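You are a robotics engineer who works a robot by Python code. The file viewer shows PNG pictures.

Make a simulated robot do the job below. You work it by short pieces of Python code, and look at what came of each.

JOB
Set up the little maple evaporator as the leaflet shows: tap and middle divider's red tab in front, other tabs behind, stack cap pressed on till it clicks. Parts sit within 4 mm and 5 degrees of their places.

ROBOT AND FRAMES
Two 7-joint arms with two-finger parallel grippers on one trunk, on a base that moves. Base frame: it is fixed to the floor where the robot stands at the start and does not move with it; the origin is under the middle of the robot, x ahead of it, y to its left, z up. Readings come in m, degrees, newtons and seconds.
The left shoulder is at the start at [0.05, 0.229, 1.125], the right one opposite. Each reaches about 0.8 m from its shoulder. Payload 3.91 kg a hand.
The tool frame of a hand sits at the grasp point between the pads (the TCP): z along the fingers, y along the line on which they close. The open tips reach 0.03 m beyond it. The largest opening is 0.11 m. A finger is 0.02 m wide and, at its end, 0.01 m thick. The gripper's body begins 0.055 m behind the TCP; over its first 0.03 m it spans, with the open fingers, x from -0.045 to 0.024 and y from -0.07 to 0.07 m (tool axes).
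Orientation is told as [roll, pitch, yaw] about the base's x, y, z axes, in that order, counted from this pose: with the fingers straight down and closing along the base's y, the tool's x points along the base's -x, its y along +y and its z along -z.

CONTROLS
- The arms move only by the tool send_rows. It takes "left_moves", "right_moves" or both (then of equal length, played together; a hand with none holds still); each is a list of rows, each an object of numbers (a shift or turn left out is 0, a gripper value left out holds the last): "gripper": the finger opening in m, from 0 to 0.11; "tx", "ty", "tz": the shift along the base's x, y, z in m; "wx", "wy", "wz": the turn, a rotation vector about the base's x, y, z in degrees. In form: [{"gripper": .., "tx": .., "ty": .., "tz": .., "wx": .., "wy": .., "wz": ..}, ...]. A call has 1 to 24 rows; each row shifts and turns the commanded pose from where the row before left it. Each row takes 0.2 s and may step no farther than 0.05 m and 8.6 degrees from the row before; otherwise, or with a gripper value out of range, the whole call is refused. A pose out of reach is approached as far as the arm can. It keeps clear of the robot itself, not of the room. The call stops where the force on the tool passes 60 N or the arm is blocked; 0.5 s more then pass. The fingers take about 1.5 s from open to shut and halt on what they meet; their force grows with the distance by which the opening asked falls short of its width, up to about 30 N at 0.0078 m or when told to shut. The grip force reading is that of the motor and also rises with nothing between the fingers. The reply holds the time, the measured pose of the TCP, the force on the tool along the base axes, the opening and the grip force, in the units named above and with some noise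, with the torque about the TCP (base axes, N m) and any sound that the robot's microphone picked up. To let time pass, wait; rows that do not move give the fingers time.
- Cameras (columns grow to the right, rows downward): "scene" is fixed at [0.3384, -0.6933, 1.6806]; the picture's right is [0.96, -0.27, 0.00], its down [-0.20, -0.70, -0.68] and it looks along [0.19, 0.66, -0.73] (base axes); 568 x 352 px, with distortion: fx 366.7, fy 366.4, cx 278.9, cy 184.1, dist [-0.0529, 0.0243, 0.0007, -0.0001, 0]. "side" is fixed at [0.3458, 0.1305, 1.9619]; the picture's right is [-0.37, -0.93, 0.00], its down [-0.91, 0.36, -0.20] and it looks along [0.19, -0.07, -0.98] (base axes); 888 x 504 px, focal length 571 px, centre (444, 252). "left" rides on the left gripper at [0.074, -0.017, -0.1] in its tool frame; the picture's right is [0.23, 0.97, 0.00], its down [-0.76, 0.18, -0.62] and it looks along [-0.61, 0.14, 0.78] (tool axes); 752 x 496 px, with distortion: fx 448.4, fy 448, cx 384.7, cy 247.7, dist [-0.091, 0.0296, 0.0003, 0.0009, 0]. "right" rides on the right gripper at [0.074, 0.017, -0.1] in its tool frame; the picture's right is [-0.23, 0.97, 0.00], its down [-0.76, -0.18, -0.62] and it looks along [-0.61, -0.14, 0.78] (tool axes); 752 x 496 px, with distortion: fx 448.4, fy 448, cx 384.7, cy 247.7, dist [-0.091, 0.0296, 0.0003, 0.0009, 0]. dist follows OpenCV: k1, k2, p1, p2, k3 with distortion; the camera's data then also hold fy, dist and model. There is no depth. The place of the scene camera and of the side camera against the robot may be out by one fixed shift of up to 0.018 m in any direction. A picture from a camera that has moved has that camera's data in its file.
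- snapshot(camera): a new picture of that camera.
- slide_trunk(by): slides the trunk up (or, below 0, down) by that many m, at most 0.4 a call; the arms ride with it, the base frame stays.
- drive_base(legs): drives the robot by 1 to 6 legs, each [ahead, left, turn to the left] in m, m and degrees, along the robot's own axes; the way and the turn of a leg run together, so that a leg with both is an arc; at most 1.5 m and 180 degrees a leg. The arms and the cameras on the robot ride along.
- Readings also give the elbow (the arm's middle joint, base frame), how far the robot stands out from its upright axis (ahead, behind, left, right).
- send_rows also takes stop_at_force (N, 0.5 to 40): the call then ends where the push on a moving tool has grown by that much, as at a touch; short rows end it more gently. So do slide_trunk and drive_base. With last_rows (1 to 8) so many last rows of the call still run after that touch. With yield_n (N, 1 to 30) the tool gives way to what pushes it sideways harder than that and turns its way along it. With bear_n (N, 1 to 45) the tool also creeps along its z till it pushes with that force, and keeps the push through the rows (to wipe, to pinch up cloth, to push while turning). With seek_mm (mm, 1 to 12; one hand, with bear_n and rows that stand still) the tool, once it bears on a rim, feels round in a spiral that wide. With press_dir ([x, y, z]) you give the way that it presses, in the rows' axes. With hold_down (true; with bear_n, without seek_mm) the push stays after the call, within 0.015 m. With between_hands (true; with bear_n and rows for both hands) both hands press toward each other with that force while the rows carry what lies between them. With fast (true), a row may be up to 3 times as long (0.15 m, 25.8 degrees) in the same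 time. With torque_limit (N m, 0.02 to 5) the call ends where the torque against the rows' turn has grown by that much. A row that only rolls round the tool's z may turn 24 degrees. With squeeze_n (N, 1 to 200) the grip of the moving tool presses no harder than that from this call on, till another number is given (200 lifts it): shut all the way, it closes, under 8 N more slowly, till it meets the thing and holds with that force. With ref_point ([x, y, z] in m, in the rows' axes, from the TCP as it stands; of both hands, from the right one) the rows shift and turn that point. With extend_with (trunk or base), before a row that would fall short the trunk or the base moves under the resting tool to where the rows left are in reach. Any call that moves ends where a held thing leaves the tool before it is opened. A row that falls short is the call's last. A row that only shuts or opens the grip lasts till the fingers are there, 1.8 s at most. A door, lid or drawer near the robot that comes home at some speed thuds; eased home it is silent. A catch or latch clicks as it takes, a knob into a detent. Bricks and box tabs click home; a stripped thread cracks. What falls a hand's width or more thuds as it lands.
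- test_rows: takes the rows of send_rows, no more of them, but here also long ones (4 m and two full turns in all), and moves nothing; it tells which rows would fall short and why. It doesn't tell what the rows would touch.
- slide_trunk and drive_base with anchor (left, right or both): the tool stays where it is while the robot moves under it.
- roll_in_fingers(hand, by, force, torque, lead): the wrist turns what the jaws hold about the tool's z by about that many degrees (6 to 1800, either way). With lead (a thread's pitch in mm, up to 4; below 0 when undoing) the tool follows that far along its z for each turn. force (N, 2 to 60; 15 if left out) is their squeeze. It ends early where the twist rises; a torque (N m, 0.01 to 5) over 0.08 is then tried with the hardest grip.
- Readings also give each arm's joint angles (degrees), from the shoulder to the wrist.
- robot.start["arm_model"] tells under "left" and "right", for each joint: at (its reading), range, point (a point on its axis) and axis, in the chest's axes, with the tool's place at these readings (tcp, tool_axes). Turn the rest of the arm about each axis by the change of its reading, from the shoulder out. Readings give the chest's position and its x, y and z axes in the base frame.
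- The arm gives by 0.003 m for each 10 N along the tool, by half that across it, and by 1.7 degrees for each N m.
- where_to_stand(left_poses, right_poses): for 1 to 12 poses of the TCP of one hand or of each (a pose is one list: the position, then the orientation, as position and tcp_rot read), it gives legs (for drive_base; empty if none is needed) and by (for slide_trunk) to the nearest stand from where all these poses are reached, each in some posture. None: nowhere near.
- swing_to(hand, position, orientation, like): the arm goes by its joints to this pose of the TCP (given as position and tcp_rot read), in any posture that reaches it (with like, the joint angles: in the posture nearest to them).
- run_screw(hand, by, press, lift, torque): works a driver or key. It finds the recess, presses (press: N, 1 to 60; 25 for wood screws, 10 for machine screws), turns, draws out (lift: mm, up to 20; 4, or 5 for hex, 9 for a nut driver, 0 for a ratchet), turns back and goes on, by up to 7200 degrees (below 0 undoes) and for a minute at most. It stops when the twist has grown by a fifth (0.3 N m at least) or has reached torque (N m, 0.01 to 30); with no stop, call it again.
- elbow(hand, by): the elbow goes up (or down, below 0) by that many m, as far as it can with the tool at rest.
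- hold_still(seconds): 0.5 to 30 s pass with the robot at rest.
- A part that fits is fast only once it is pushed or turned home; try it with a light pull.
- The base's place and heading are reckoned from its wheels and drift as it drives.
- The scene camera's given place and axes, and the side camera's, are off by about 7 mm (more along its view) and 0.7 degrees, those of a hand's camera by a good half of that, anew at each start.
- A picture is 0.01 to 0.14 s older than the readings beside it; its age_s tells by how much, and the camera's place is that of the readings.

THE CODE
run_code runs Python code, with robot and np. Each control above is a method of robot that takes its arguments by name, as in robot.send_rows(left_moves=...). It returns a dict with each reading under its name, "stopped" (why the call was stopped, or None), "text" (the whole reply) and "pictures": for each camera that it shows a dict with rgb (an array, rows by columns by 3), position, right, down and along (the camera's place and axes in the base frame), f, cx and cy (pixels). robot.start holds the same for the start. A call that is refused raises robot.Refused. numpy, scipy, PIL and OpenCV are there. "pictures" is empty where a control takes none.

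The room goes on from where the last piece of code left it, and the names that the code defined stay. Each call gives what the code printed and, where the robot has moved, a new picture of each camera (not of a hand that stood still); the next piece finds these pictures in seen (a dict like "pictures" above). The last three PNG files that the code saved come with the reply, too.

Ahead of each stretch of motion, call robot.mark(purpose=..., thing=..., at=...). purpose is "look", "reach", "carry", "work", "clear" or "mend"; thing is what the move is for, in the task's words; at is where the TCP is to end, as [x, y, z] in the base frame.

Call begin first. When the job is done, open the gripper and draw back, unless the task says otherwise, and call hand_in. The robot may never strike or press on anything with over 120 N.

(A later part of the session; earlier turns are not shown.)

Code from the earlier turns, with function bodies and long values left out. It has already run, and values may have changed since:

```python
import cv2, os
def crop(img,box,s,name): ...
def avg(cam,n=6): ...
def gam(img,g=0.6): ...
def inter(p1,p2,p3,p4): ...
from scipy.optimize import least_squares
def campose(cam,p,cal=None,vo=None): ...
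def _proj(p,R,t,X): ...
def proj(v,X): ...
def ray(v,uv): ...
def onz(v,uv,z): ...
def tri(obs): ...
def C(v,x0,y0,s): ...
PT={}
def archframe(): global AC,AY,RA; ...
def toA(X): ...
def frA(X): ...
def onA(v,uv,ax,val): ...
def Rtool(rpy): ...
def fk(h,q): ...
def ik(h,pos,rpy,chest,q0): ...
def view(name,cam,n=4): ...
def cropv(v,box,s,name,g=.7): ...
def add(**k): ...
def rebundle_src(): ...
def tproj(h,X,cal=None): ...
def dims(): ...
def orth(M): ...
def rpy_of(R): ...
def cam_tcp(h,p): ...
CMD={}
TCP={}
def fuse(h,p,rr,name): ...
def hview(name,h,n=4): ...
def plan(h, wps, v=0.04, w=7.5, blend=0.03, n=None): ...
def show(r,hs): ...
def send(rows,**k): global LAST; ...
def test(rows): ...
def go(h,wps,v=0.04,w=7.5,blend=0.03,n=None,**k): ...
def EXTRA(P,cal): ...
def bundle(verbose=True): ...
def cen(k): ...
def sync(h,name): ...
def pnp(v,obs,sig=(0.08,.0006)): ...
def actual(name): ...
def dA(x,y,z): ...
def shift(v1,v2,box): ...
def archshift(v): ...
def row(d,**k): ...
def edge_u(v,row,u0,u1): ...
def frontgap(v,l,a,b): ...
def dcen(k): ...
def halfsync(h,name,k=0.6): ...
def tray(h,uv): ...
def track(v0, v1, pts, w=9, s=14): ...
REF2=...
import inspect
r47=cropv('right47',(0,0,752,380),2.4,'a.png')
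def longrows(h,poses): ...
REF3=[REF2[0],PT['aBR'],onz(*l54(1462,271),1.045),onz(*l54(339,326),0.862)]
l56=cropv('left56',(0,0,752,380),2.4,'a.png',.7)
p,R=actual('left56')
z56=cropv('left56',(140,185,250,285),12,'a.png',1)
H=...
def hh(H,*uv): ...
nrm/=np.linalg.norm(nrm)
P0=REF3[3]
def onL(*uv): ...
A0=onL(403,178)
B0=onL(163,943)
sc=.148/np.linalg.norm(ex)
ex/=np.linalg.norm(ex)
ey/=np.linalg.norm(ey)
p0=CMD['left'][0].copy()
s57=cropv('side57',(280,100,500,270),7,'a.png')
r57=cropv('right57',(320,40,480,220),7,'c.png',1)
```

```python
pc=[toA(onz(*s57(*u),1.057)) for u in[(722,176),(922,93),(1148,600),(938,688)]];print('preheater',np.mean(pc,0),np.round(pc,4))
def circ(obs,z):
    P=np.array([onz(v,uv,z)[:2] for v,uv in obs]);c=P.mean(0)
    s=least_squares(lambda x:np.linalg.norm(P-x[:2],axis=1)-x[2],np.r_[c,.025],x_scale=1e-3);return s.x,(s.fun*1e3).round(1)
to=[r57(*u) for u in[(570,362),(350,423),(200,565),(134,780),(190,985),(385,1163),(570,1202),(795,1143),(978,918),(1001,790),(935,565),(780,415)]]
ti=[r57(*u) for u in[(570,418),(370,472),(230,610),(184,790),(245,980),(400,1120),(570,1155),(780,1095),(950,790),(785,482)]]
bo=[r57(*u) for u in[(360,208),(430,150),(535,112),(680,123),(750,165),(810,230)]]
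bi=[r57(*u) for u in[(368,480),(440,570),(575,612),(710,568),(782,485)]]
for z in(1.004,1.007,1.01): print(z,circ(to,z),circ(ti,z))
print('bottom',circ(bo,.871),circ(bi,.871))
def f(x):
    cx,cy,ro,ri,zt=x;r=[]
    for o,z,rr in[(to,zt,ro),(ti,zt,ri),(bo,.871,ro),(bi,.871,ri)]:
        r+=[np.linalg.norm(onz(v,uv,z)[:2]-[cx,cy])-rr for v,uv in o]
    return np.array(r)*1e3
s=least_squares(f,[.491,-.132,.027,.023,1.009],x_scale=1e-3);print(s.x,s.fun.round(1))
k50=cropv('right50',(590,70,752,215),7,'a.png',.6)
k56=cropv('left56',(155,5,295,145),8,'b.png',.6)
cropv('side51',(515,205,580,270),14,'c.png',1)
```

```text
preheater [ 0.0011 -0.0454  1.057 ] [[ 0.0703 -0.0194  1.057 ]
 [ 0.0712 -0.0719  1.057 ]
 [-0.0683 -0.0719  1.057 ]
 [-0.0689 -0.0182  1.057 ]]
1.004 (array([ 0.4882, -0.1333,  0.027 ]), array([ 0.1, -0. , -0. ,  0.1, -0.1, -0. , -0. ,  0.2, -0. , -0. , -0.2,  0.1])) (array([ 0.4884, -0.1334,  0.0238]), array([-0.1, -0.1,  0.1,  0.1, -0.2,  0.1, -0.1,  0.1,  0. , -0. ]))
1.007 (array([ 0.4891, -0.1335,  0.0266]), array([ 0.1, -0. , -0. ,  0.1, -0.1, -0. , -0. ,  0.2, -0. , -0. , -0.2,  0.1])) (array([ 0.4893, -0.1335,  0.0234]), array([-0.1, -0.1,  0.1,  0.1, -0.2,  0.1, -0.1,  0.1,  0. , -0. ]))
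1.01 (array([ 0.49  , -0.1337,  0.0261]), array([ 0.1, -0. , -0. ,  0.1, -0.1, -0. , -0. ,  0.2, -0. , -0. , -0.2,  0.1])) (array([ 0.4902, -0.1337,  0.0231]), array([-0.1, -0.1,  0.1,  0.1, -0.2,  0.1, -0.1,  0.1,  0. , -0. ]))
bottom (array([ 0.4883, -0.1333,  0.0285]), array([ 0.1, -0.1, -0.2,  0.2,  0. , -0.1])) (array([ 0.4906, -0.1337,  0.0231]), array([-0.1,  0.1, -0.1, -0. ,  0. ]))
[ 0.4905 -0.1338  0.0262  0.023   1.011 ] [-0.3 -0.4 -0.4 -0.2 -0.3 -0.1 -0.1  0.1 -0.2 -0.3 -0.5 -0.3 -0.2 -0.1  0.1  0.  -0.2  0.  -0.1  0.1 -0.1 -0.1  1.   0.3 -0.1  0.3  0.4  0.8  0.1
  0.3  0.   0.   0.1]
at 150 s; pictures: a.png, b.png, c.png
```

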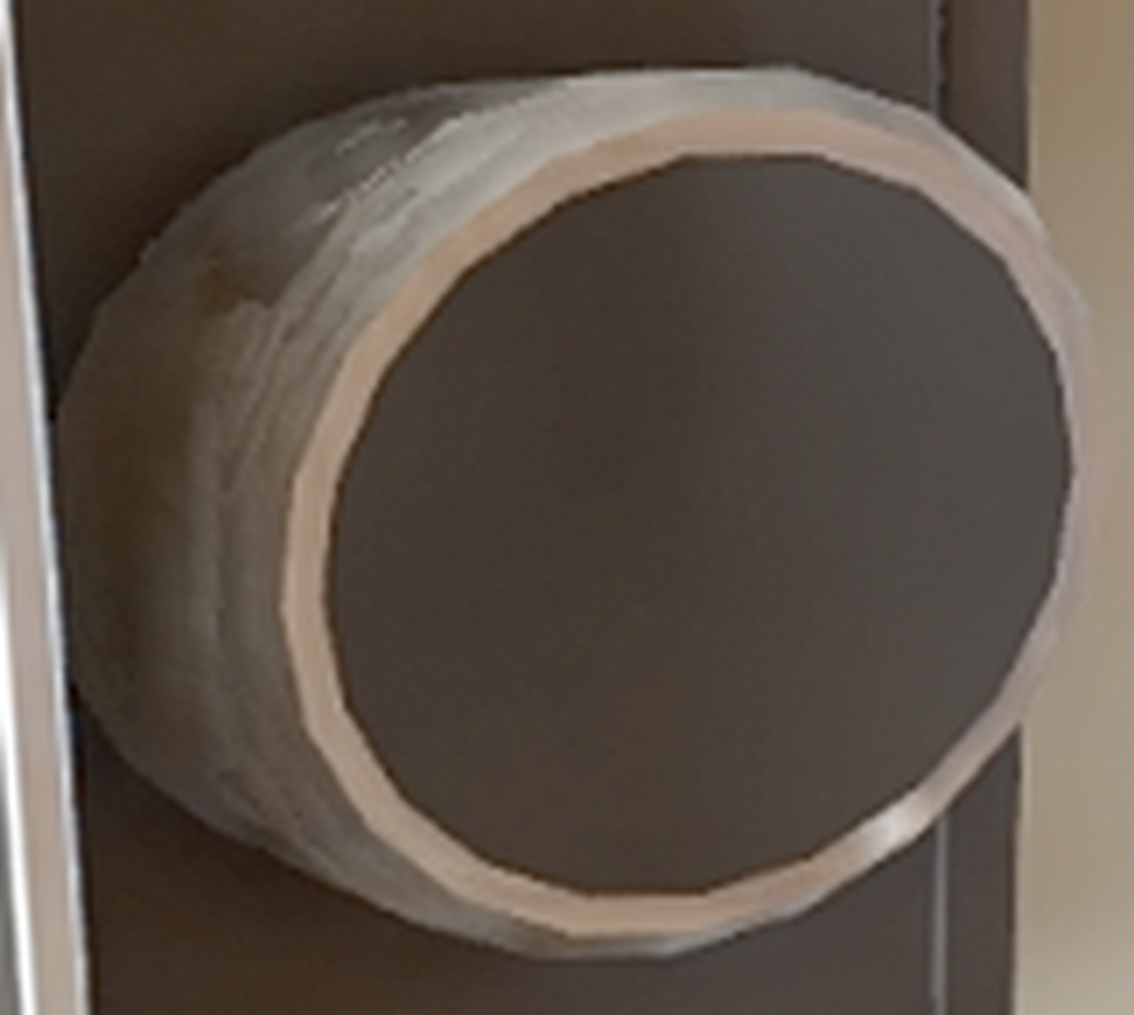

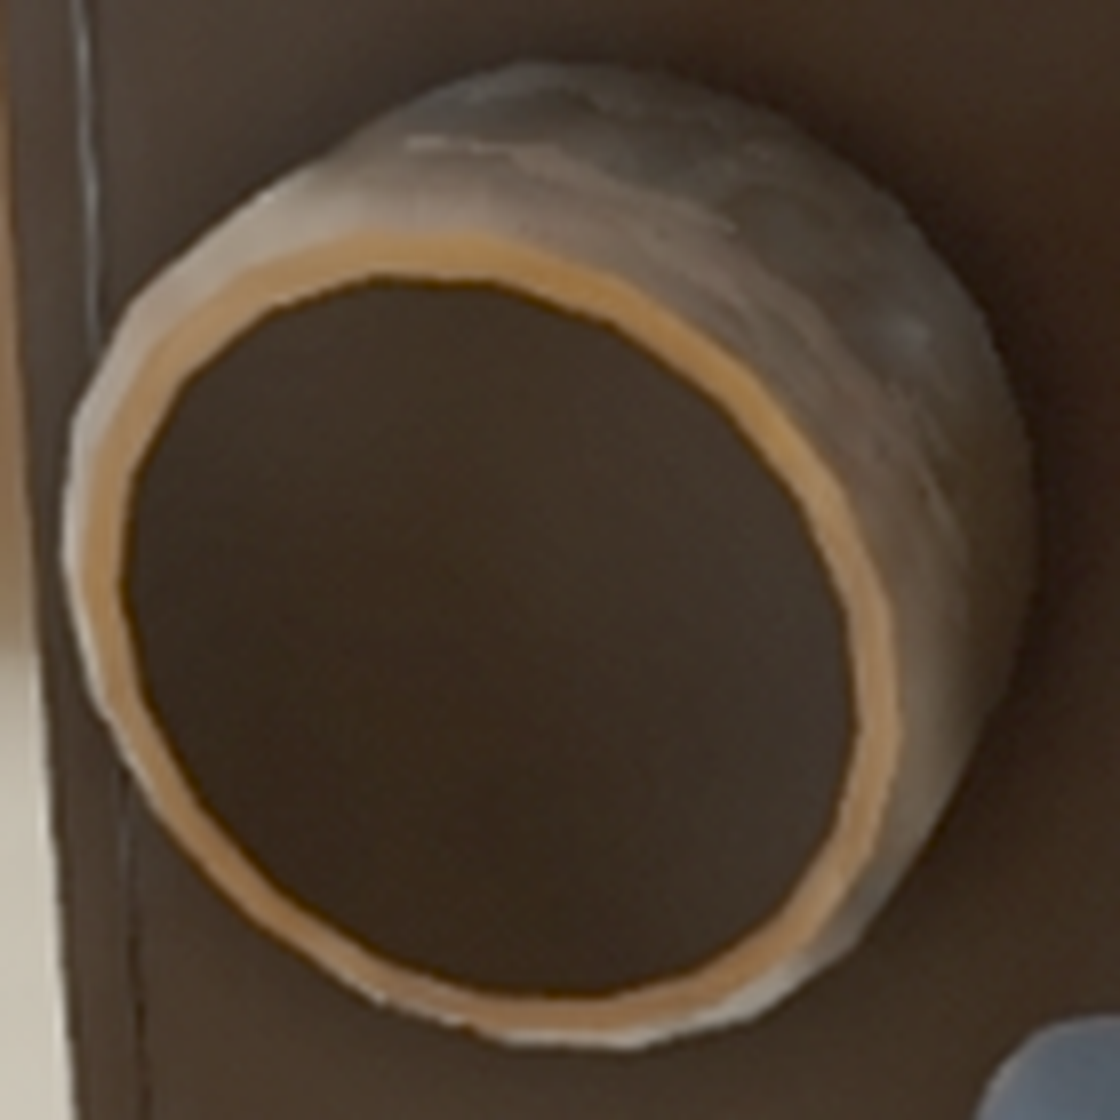

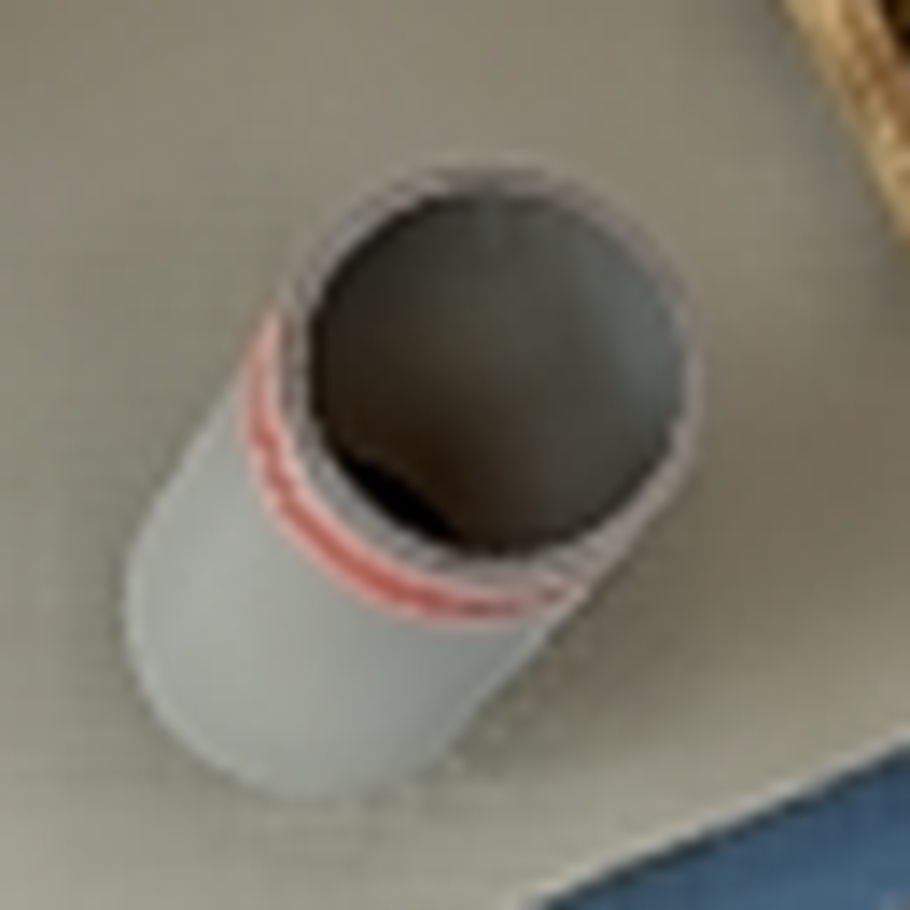

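```python
ci50=[k50(*u) for u in[(690,157),(825,157),(1005,262),(1070,460),(1020,680),(820,850),(700,892),(590,890),(400,795),(326,600),(385,375),(565,200)]]
co50=[k50(*u) for u in[(680,118),(830,115),(570,935),(440,890),(310,715),(283,600),(300,460),(430,250)]]
ci56=[k56(*u) for u in[(380,276),(490,283),(610,323),(795,495),(857,720),(790,905),(610,995),(490,990),(280,900),(143,690),(121,580),(185,385)]]
for z in(.996,.999,1.002):
    a=circ(ci50,z)[0];b=circ(ci56,z)[0];print(z,toA([*a[:2],z]),a[2],toA([*b[:2],z]),b[2],circ(co50,z)[0][2])
cb=[k56(*u) for u in[(540,62),(700,82),(880,190),(985,320),(1035,500)]];a=circ(cb,.970);print('base',toA([*a[0][:2],.97]),a)
SC=np.array([0.4903,-0.1337])
robot.mark(purpose="reach",thing="stack",at=[0.489,-0.1337,0.998])
CMD['right'][0]=CMD['right'][0]+[0.0004,0.0005,0]
go('right',[([SC[0]-0.0013,SC[1],0.998],None,None)],v=0.025)
hview('right58','right')
r58=cropv('right58',(0,0,752,380),2.4,'a.png',.8)
```

```text
0.996 [ 0.0003 -0.1175  0.996 ] 0.018771555913279215 [ 0.001  -0.1156  0.996 ] 0.018657081279753723 0.020821566563071936
0.999 [ 0.001  -0.1158  0.999 ] 0.018428367188069835 [-0.0002 -0.1148  0.999 ] 0.01834530526588002 0.020440898763192758
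1.002 [ 0.0016 -0.1141  1.002 ] 0.018085178462860514 [-0.0014 -0.1139  1.002 ] 0.018033529252006596 0.020060230963324488
base [ 0.    -0.115  0.97 ] (array([ 0.688 , -0.0304,  0.0225]), array([ 0. , -0. , -0.1,  0.1, -0.1]))
right t 151.5 [0.4874, -0.1337, 0.9978] [-0.1, 9.8, -178.0] cmd [ 0.489  -0.1337  0.998 ] [   0.   10. -178.] 
   F [-0.7, -0.9, -0.4] M [0.01, 0.0, -0.02] gap 0.0803 0.0 q [103.6, 50.9, -113.7, 131.4, -102.1, 72.5, 79.6]
    ["right joints allow a turn about the tool's z of: [90.0, -250.0]", 'stops so far: 1']
right58 cam [ 0.4884 -0.1338  0.9974] [  -0.16    9.89 -178.08] read [ 0.4874 -0.1337  0.9978] [-0.1, 9.8, -178.0]
at 151 s; pictures: scene, right, side, a.png
```

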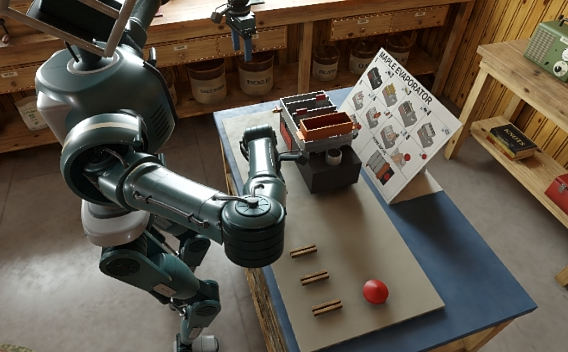

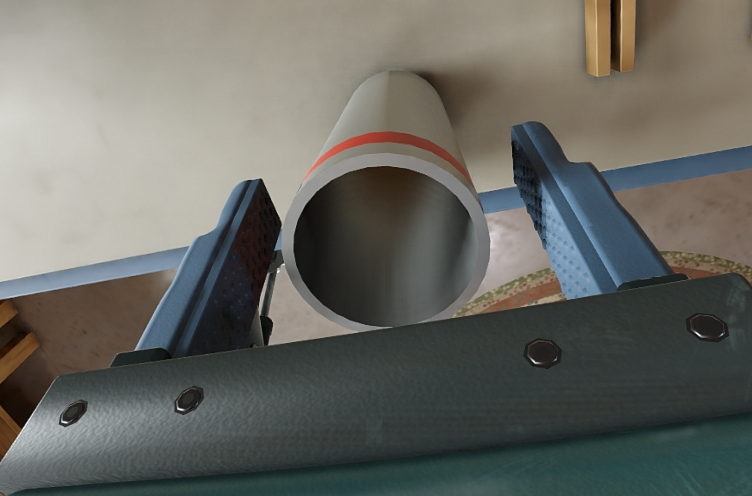

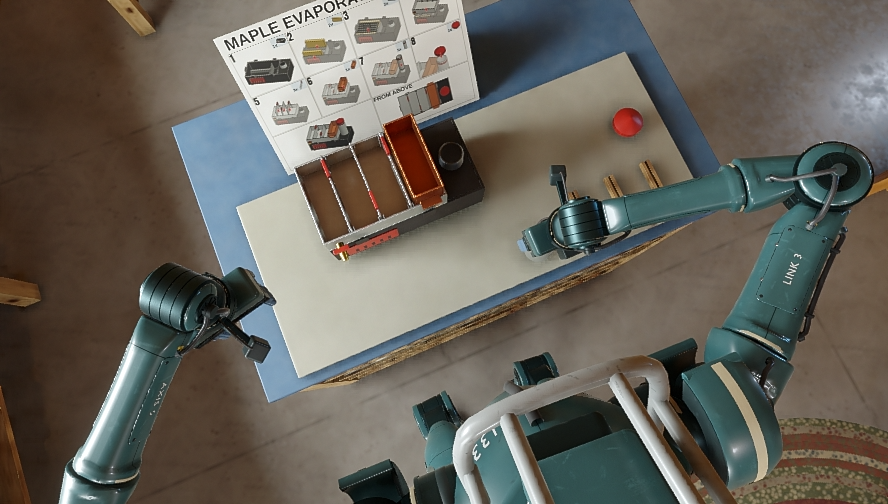

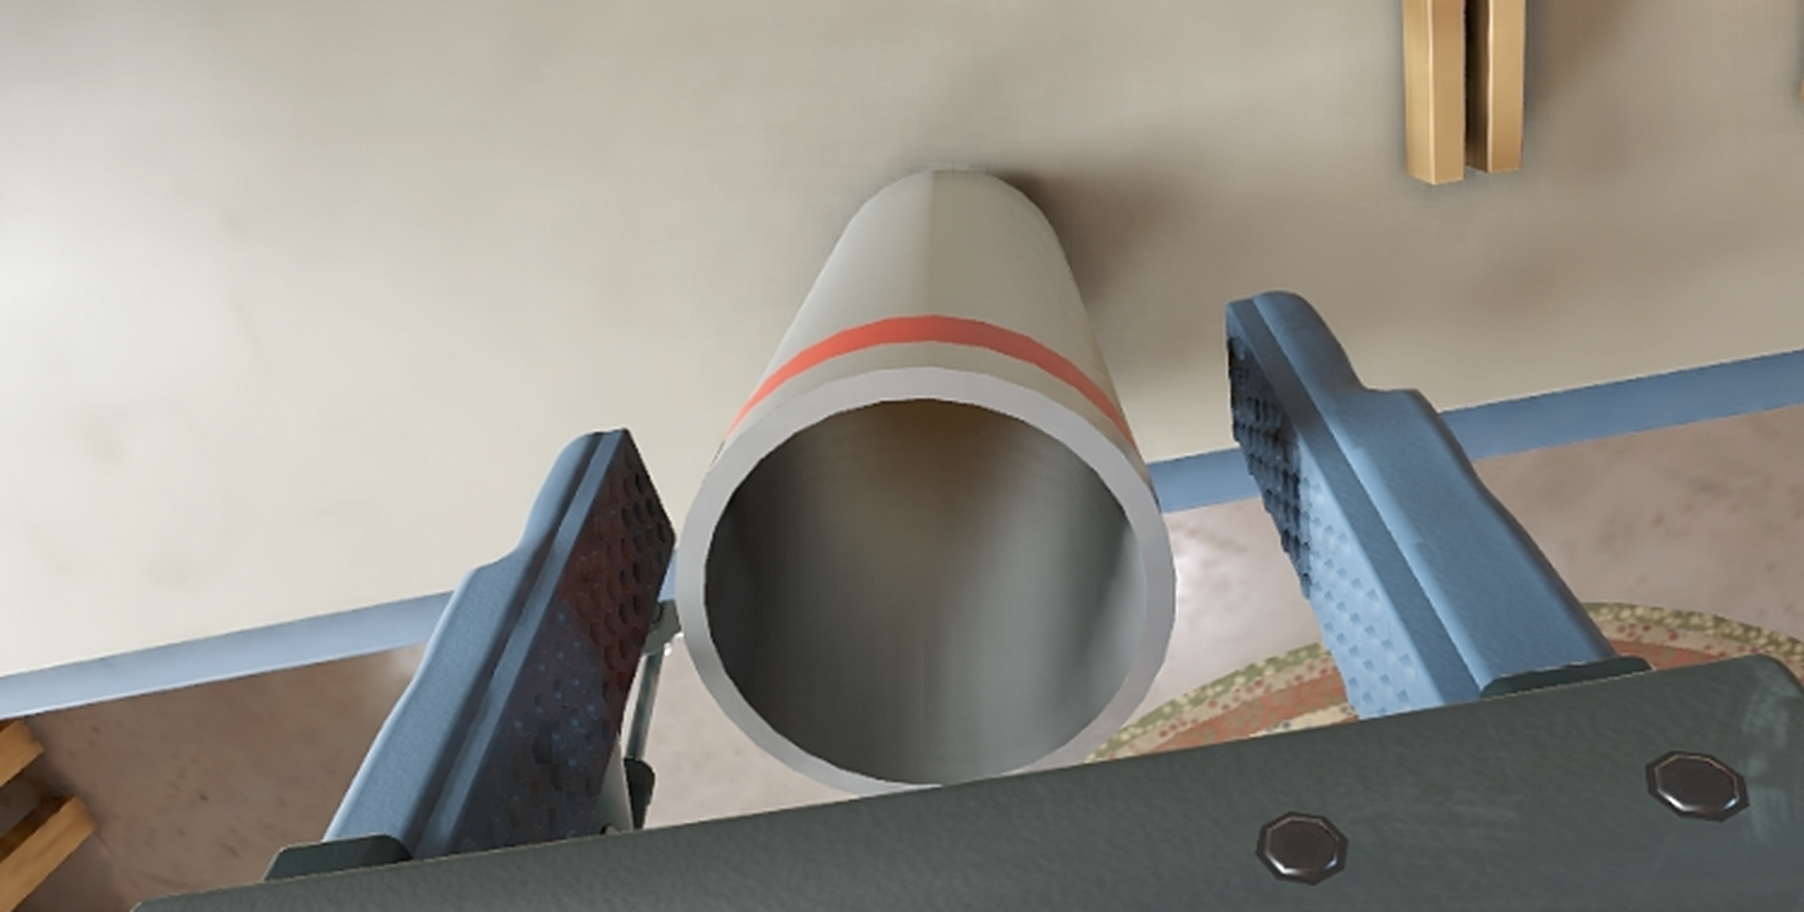

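```python
ti58=[r58(*u) for u in[(925,398),(800,438),(725,517),(704,595),(735,680),(820,757),(930,783),(1050,752),(1125,670),(1146,585),(1110,487),(1030,423)]]
print(circ(ti58,1.01))
send({'right':[{'gripper':0.0}]})
hview('right59','right')
r59=cropv('right59',(250,50,520,340),4.5,'a.png',1)
```

```text
(array([ 0.4886, -0.1335,  0.0229]), array([ 0.2, -0.4, -0.2,  0.4, -0.1,  0.1,  0.1,  0. , -0.3,  0. ,  0.2,  0.1]))
right t 152.7 [0.4874, -0.1336, 0.9977] [-0.1, 9.8, -178.0] cmd [ 0.489  -0.1337  0.998 ] [   0.   10. -178.] 
   F [0.0, 0.1, 0.3] M [0.0, 0.02, 0.0] gap 0.0516 30.3 q [103.6, 50.9, -113.7, 131.4, -102.1, 72.5, 79.7]
    ['left_mean force: [0.22, 0.17, 0.17]', 'right_mean force: [0.09, 0.11, 0.02]', "right joints allow a turn about the tool's z of: [90.0, -250.0]", 'stops so far: 1']
right59 cam [ 0.4883 -0.1337  0.9974] [  -0.16    9.9  -178.08] read [ 0.4874 -0.1336  0.9977] [-0.1, 9.8, -178.0]
at 153 s; pictures: scene, right, side, a.png
```

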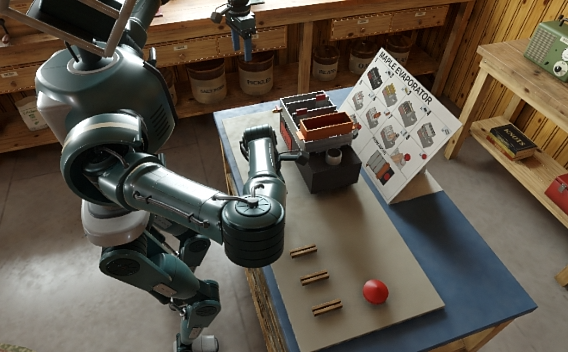

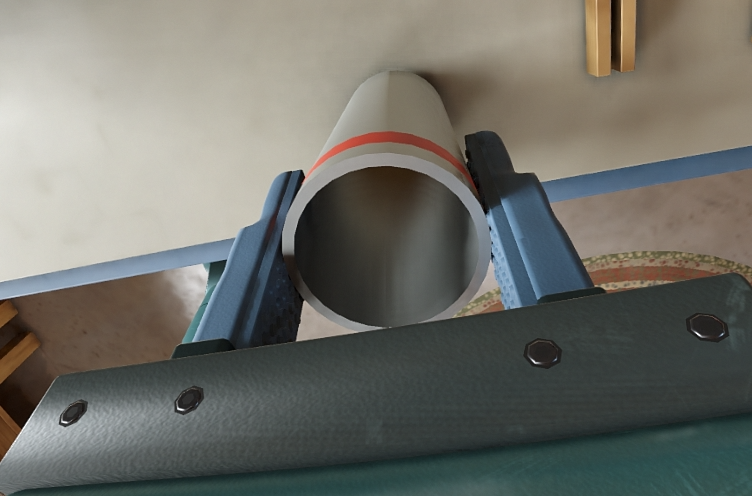

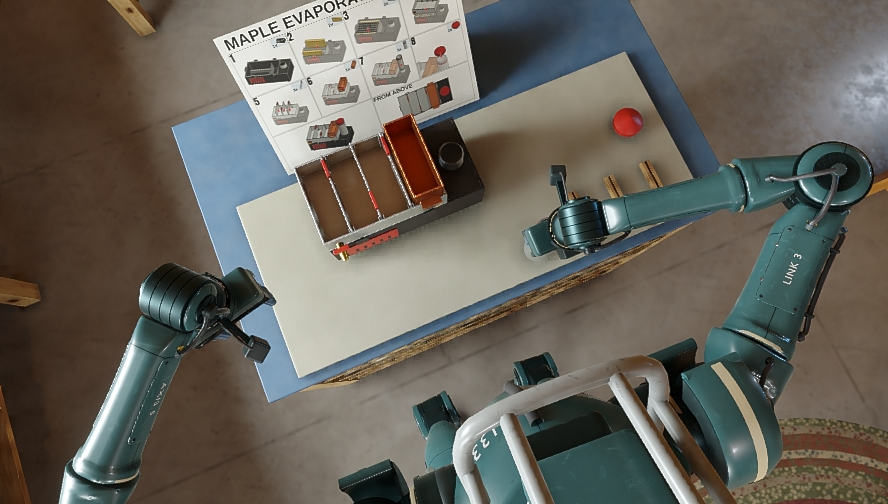

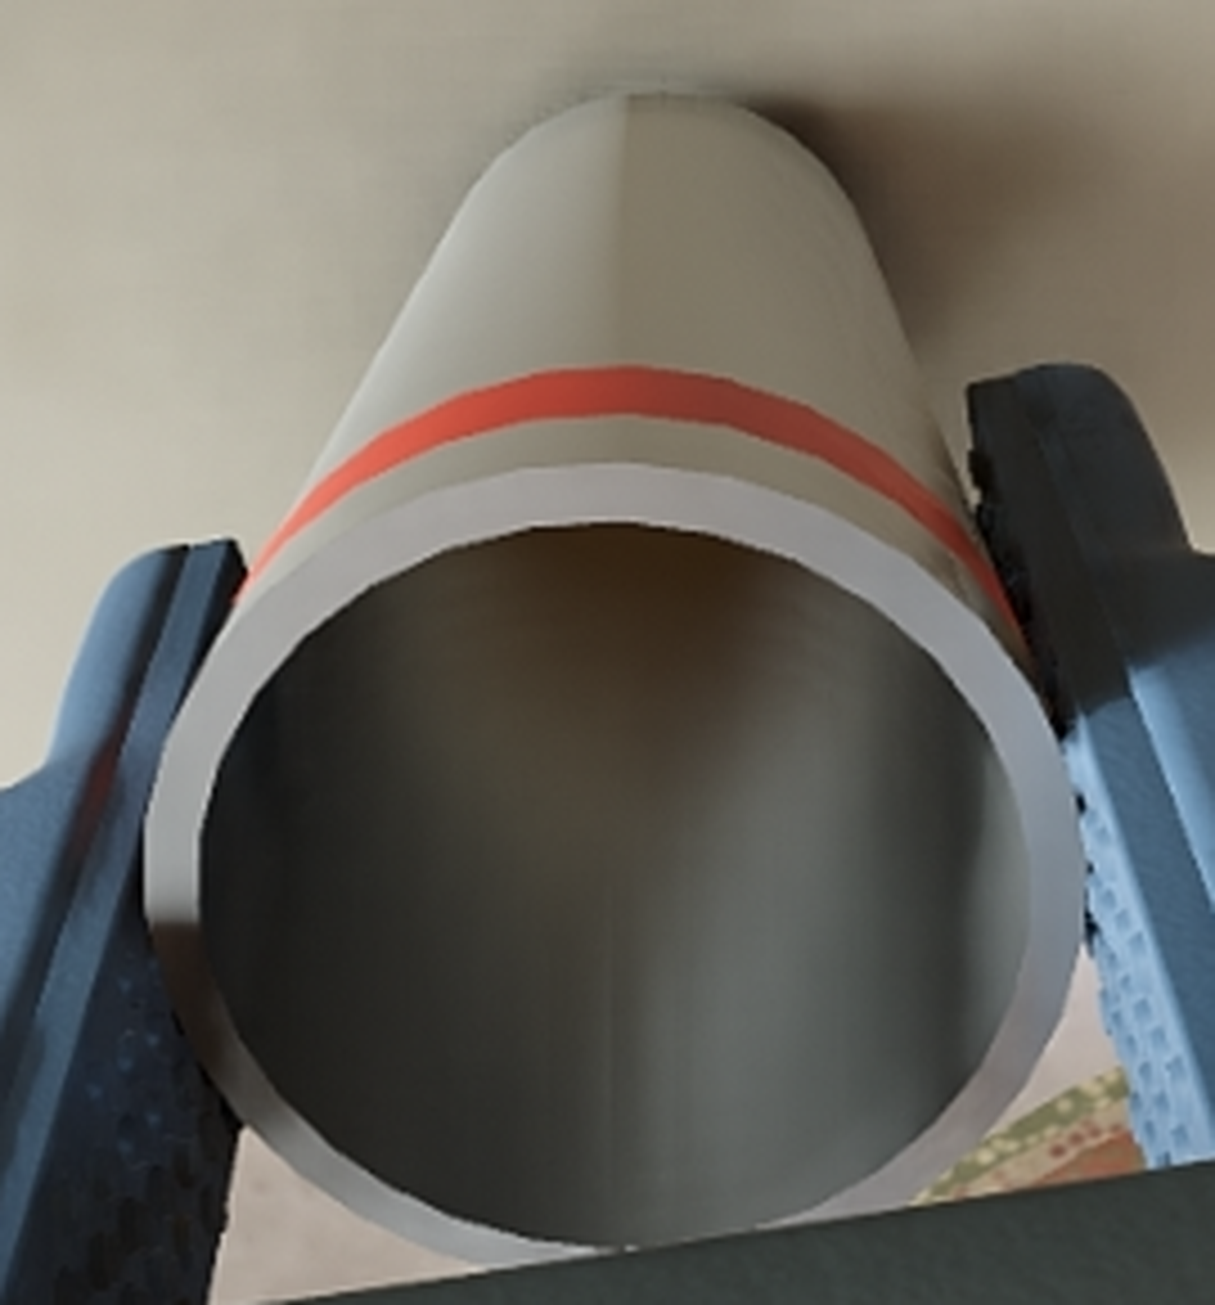

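```python
p,R=TCP['right59']
ti59=[r59(*u) for u in[(620,521),(450,550),(305,640),(218,770),(197,850),(225,990),(330,1140),(470,1220),(620,1247),(770,1222),(930,1125),(1020,960),(1030,850),(965,700),(800,562)]]
bo59=[r59(*u) for u in[(500,158),(560,115),(628,94),(720,99),(790,135),(845,195)]]
a=circ(ti59,1.0098);print(a)
P=np.array([onz(v,uv,.871)[:2] for v,uv in bo59]);s=least_squares(lambda x:np.linalg.norm(P-x,axis=1)-.0261,a[0][:2],x_scale=1e-3);print(s.x,s.fun)
ST=R.T@(np.r_[a[0][:2],1.0098]-p);SB=R.T@(np.r_[(s.x+a[0][:2])/2,.871]-p);print(ST,SB,p,rpy_of(R))
R0=R.copy()
COL=frA([0.0002,-0.1151,0.97])
tg=np.r_[COL[:2],1.009]-R0@SB;print(tg)
robot.mark(purpose="carry",thing="stack",at=[float(tg[0]),float(tg[1]),1.097])
go('right',[([0.51,-0.125,1.125],None,None),([0.64,-0.05,1.152],None,None),(tg+[0,0,0.012],None,None),(tg,None,None)],v=0.035,blend=0.03)
hview('right60','right');view('side60','side');view('scene60','scene')
r60=cropv('right60',(0,0,752,380),2.4,'a.png',.7)
c60=cropv('scene60',(290,80,380,190),11,'b.png')
s60=cropv('side60',(400,100,500,210),10,'c.png')
for k in PT:
    u=proj('right60',PT[k])[0]*2.4
    if 0<u[0]<1804 and 0<u[1]<900 and k[0] in 'aPmt': print(k,toA(PT[k]),u)
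```

```text
(array([ 0.4884, -0.1335,  0.0231]), array([ 0.1, -0.1, -0.1,  0. ,  0.2, -0.2, -0.1,  0. ,  0.1, -0. ,  0. , -0.1,  0.1, -0.1,  0.1]))
[ 0.4885 -0.1336] [-0.0001 -0.      0.      0.0002 -0.     -0.0001]
[ 0.0026 -0.0001 -0.012 ] [-0.021   0.0002  0.1248] [ 0.4879 -0.1337  0.9976] [  -0.1276    9.8489 -178.0412]
[ 0.6876 -0.0306  1.1356]
right t 155.7 [0.6876, -0.0303, 1.1362] [-0.1, 9.8, -178.0] cmd [ 0.6876 -0.0306  1.1356] [ 0.47 -0.15  0.07] 
   F [0.2, 1.2, -1.9] M [-0.01, 0.01, -0.03] gap 0.0516 30.3 q [108.8, 18.0, -101.5, 73.5, -79.0, 83.9, 52.0]
    ["right joints allow a turn about the tool's z of: [120.0, -220.0]", 'stops so far: 1']
right60 cam [ 0.6888 -0.0326  1.1359] [ 0.51 -0.03  0.06] read [ 0.6876 -0.0303  1.1362] [-0.1, 9.8, -178.0]
aFL [-0.0745  0.1494  0.9703] [1313.0115  898.2965]
aBR [ 0.0739 -0.1493  0.9704] [676.8507 111.221 ]
aFLb [-0.0748  0.1491  0.8875] [1278.7261  744.7437]
aiFL [-0.0694  0.1442  0.9715] [1299.5965  892.3148]
tB1 [0.0793 0.0779 0.9831] [858.6822 815.0583]
tB2 [0.0802 0.1027 0.9819] [872.7582 861.1996]
tF1 [-0.0784  0.077   0.9844] [1336.7326  783.3804]
tF2 [-0.0797  0.1016  0.983 ] [1338.1608  833.3167]
PFR [-0.0734 -0.0768  1.0219] [1361.2047  386.8117]
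PBR [ 0.0745 -0.0757  1.0215] [705.8684 475.1981]
at 156 s; pictures: scene, right, side, a.png, b.png, c.png
```

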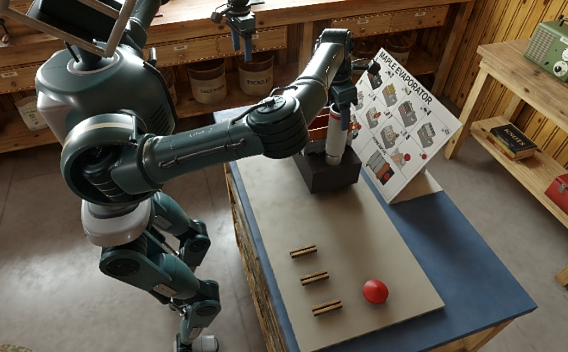

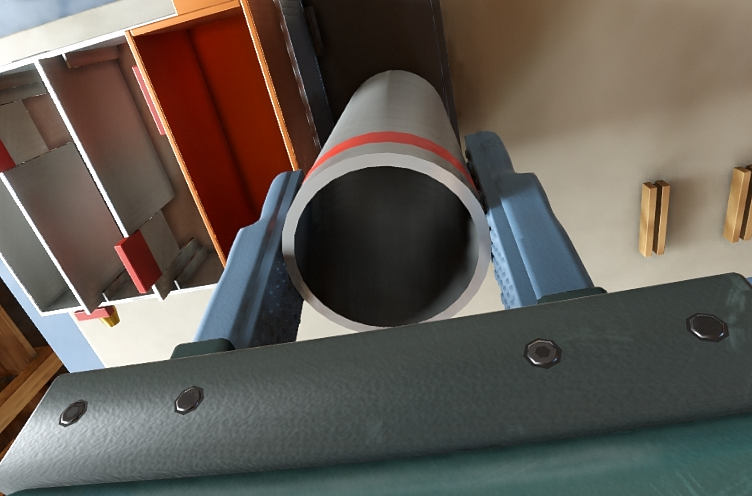

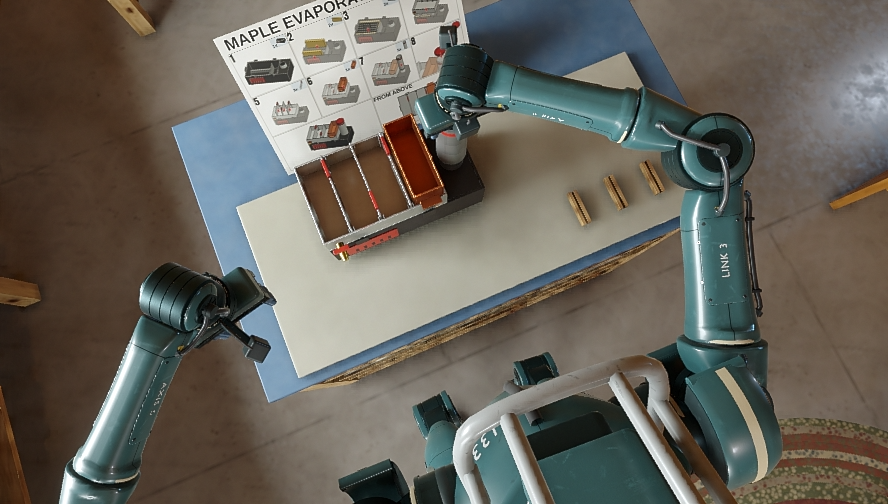

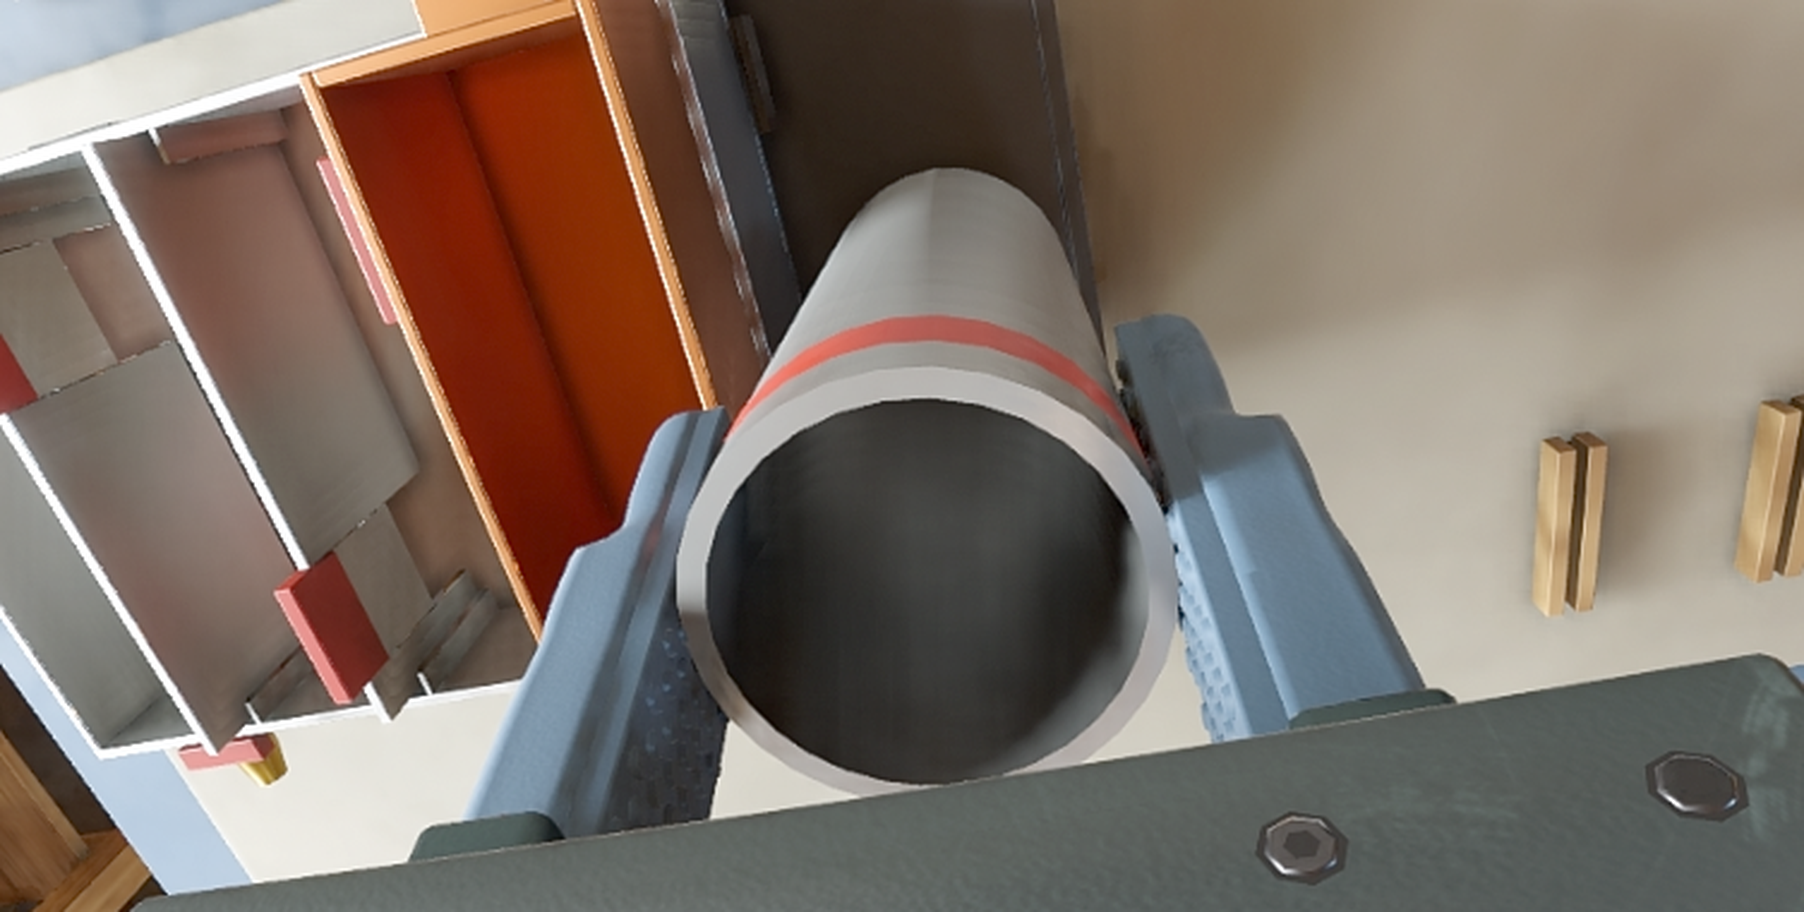

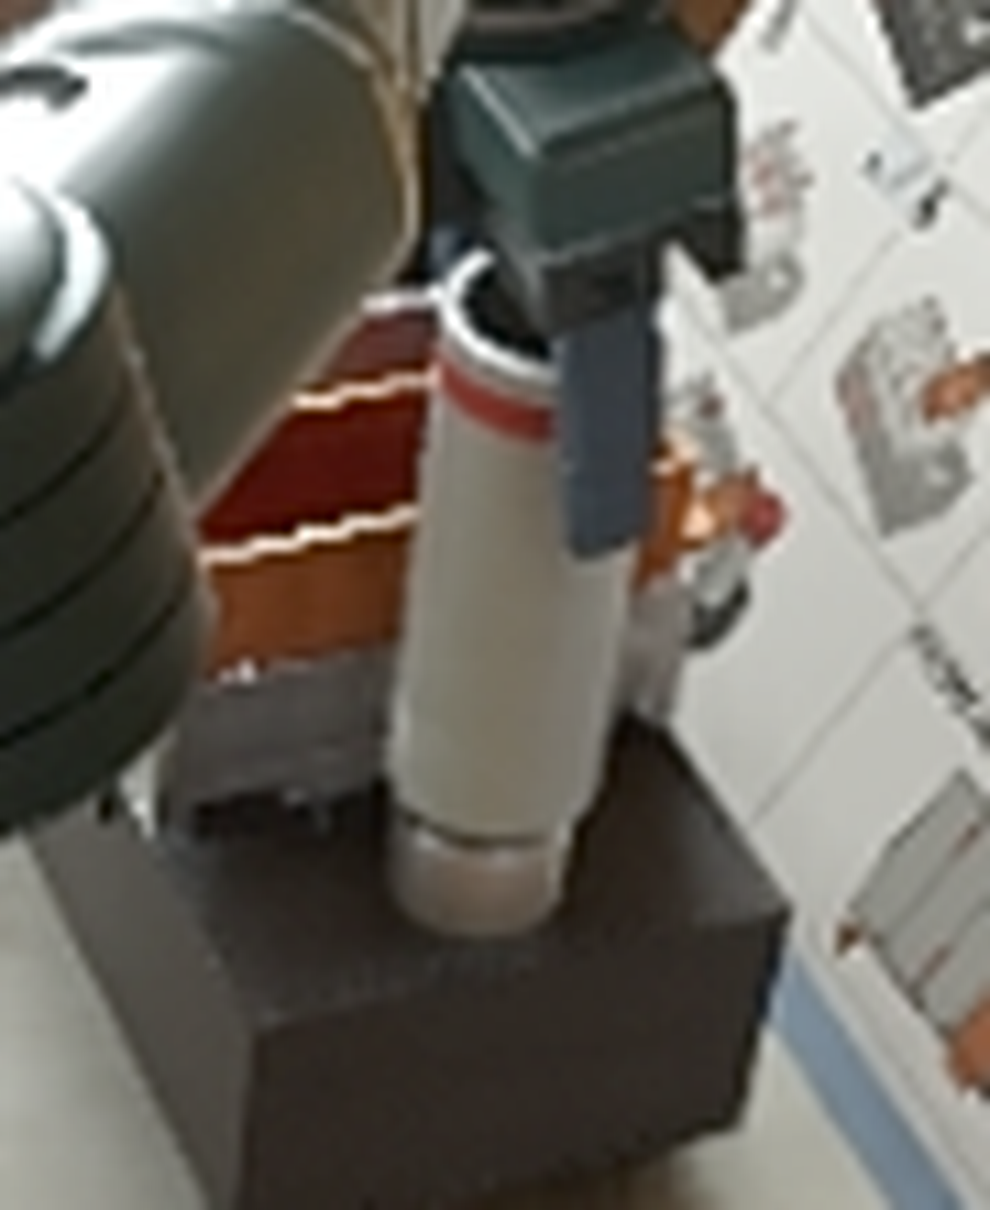

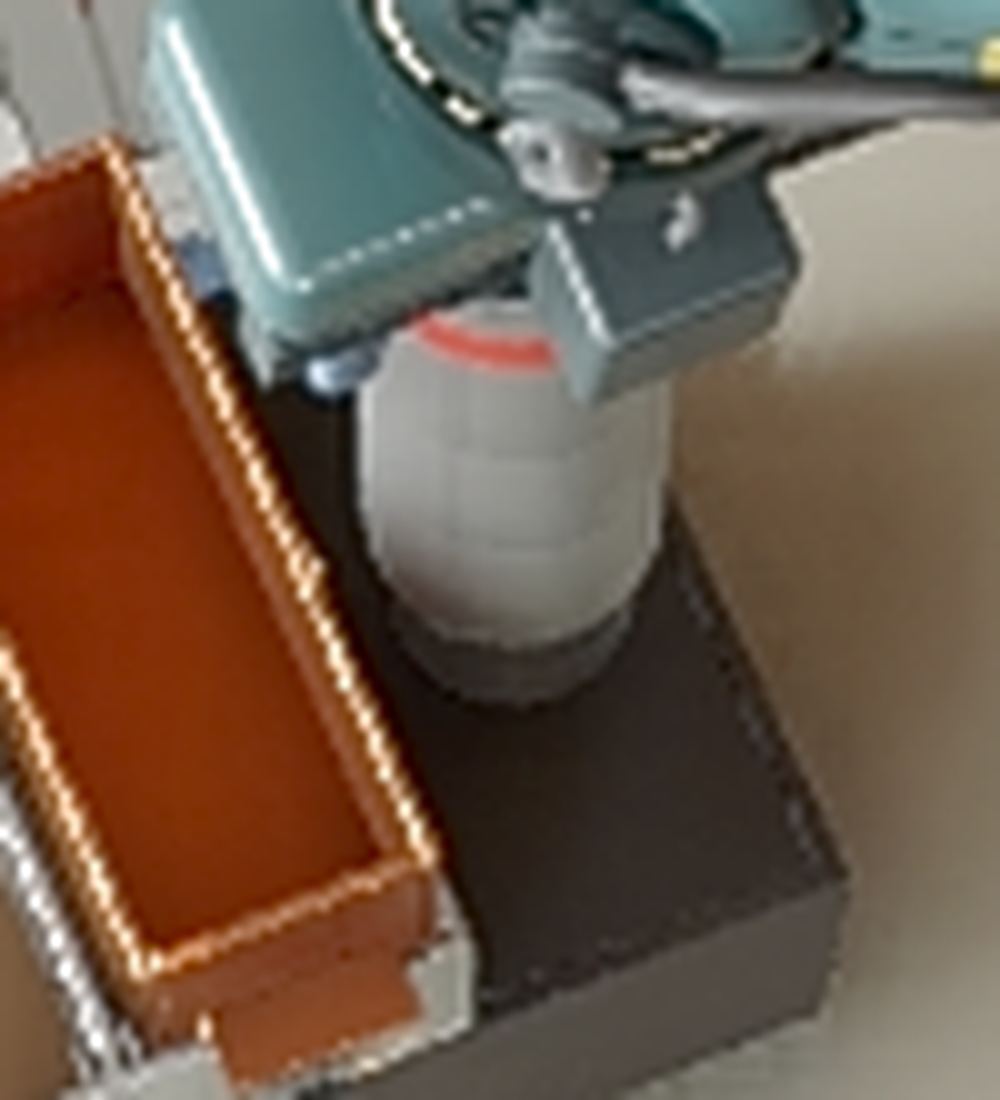

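```python
RS0=R0.copy();R0=np.diag([-1.,1.,-1.])
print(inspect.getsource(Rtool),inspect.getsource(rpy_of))
print(rpy_of(CMD['right'][1]),rpy_of(CMD['left'][1]))
import types
def gl(code):
    s=set(code.co_names)
    for c_ in code.co_consts:
        if isinstance(c_,types.CodeType): s|=gl(c_)
    return s
used=set()
for fn in [go,send,plan,show,hview,view,fuse,cam_tcp,avg,campose,_proj,proj,ray,onz,pnp,track,actual,cropv,crop,gam,C,orth,toA,frA,dA]: used|=gl(fn.__code__)
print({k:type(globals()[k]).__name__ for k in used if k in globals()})
hview('right60','right')
for k in PT:
    u=proj('right60',PT[k])[0]*2.4
    if 0<u[0]<1804 and 0<u[1]<900 and k[0] in 'aPmt': print(k,toA(PT[k]),u)
p,R=TCP['right60'];print(toA(p+R@SB),toA(p+R@ST))
print(toA(onz(*r60(1056,3),.97)),toA(onz(*r60(1102,330),.97)))
print('panFL',toA(onz(*r60(102,757),1.02)),toA(onz(*r60(428,694),1.02)),toA(onz(*r60(152,130),1.02)))
print('r47',toA(onz(*r47(580,86),1.02)))
print('side',toA([*circ([s60(*u) for u in[(362,530),(385,595),(440,638),(510,650),(580,633),(635,590),(664,520)]],1.009)[0][:2],0]),toA([*circ([s60(*u) for u in[(392,630),(440,688),(510,706),(580,690),(628,630)]],.97)[0][:2],0]))
```

```text
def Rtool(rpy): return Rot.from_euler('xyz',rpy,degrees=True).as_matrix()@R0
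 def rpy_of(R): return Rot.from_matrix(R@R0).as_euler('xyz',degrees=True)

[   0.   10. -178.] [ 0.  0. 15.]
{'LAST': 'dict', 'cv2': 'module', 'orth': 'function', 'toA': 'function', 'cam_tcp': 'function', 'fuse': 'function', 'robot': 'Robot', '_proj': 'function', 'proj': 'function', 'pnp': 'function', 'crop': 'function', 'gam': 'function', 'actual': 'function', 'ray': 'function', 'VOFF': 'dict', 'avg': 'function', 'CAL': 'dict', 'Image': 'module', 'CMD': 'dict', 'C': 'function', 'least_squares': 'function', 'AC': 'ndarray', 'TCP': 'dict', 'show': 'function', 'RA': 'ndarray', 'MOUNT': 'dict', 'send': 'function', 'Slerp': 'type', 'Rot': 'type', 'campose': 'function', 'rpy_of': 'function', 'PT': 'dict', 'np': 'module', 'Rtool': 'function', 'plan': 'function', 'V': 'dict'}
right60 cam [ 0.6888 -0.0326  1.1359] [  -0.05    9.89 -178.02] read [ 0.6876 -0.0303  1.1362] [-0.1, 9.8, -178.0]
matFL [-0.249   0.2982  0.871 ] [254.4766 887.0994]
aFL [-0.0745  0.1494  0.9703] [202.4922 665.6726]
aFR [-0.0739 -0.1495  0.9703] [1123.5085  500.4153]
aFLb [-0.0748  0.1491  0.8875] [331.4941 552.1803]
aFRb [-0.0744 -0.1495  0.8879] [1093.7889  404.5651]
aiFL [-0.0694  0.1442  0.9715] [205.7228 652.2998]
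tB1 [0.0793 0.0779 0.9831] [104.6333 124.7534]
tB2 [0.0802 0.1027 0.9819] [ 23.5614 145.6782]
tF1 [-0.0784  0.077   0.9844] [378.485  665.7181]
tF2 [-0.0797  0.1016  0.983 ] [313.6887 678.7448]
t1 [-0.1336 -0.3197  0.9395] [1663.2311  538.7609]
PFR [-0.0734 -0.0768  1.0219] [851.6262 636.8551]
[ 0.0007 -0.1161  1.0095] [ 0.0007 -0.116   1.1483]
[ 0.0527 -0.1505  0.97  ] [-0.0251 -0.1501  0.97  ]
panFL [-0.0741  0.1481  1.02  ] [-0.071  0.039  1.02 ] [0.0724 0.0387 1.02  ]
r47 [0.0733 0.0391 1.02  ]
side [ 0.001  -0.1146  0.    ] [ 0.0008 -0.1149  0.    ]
at 156 s; pictures: none, as the robot has not moved
```

```python
p0=CMD['right'][0].copy()
r=go('right',[(p0+dA(-0.0005,0,-0.006),None,None),(p0+dA(-0.0005,0,-0.0425),None,None)],v=0.004,blend=0.002,stop_at_force=7)
print(r['stopped'])
hview('right61','right');view('side61','side');view('scene61','scene')
p,R=TCP['right61'];print(toA(p+R@SB),toA(p+R@ST))
r61=cropv('right61',(0,0,752,380),2.4,'a.png',.7)
c61=cropv('scene61',(290,80,380,190),11,'b.png')
s61=cropv('side61',(400,100,500,210),10,'c.png')
```

```text
right t 158.9 [0.6859, -0.0301, 1.0967] [-0.1, 10.0, -178.1] cmd [ 0.6859 -0.0301  1.0967] [  -0.1   10.  -178.1] 
   F [0.7, -0.2, 0.7] M [-0.03, -0.08, 0.01] gap 0.0516 29.9 q [105.6, 18.7, -103.0, 76.1, -81.8, 80.1, 54.0]
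    ["right joints allow a turn about the tool's z of: [120.0, -220.0]", 'stops so far: 1', "stopped in row 13 (right hand): the force on the tool changed by as much as was asked; the commanded pose now lies on the row's line, as far along as the tool got"]
stopped in row 13 (right hand): the force on the tool changed by as much as was asked; the commanded pose now lies on the row's line, as far along as the tool got
right61 cam [ 0.6875 -0.0324  1.0977] [  -0.09    9.98 -178.02] read [ 0.6859 -0.0301  1.0967] [-0.1, 10.0, -178.1]
[-0.0005 -0.1158  0.9707] [-0.0009 -0.1157  1.1095]
at 159 s; pictures: scene, right, side, a.png, b.png, c.png
```

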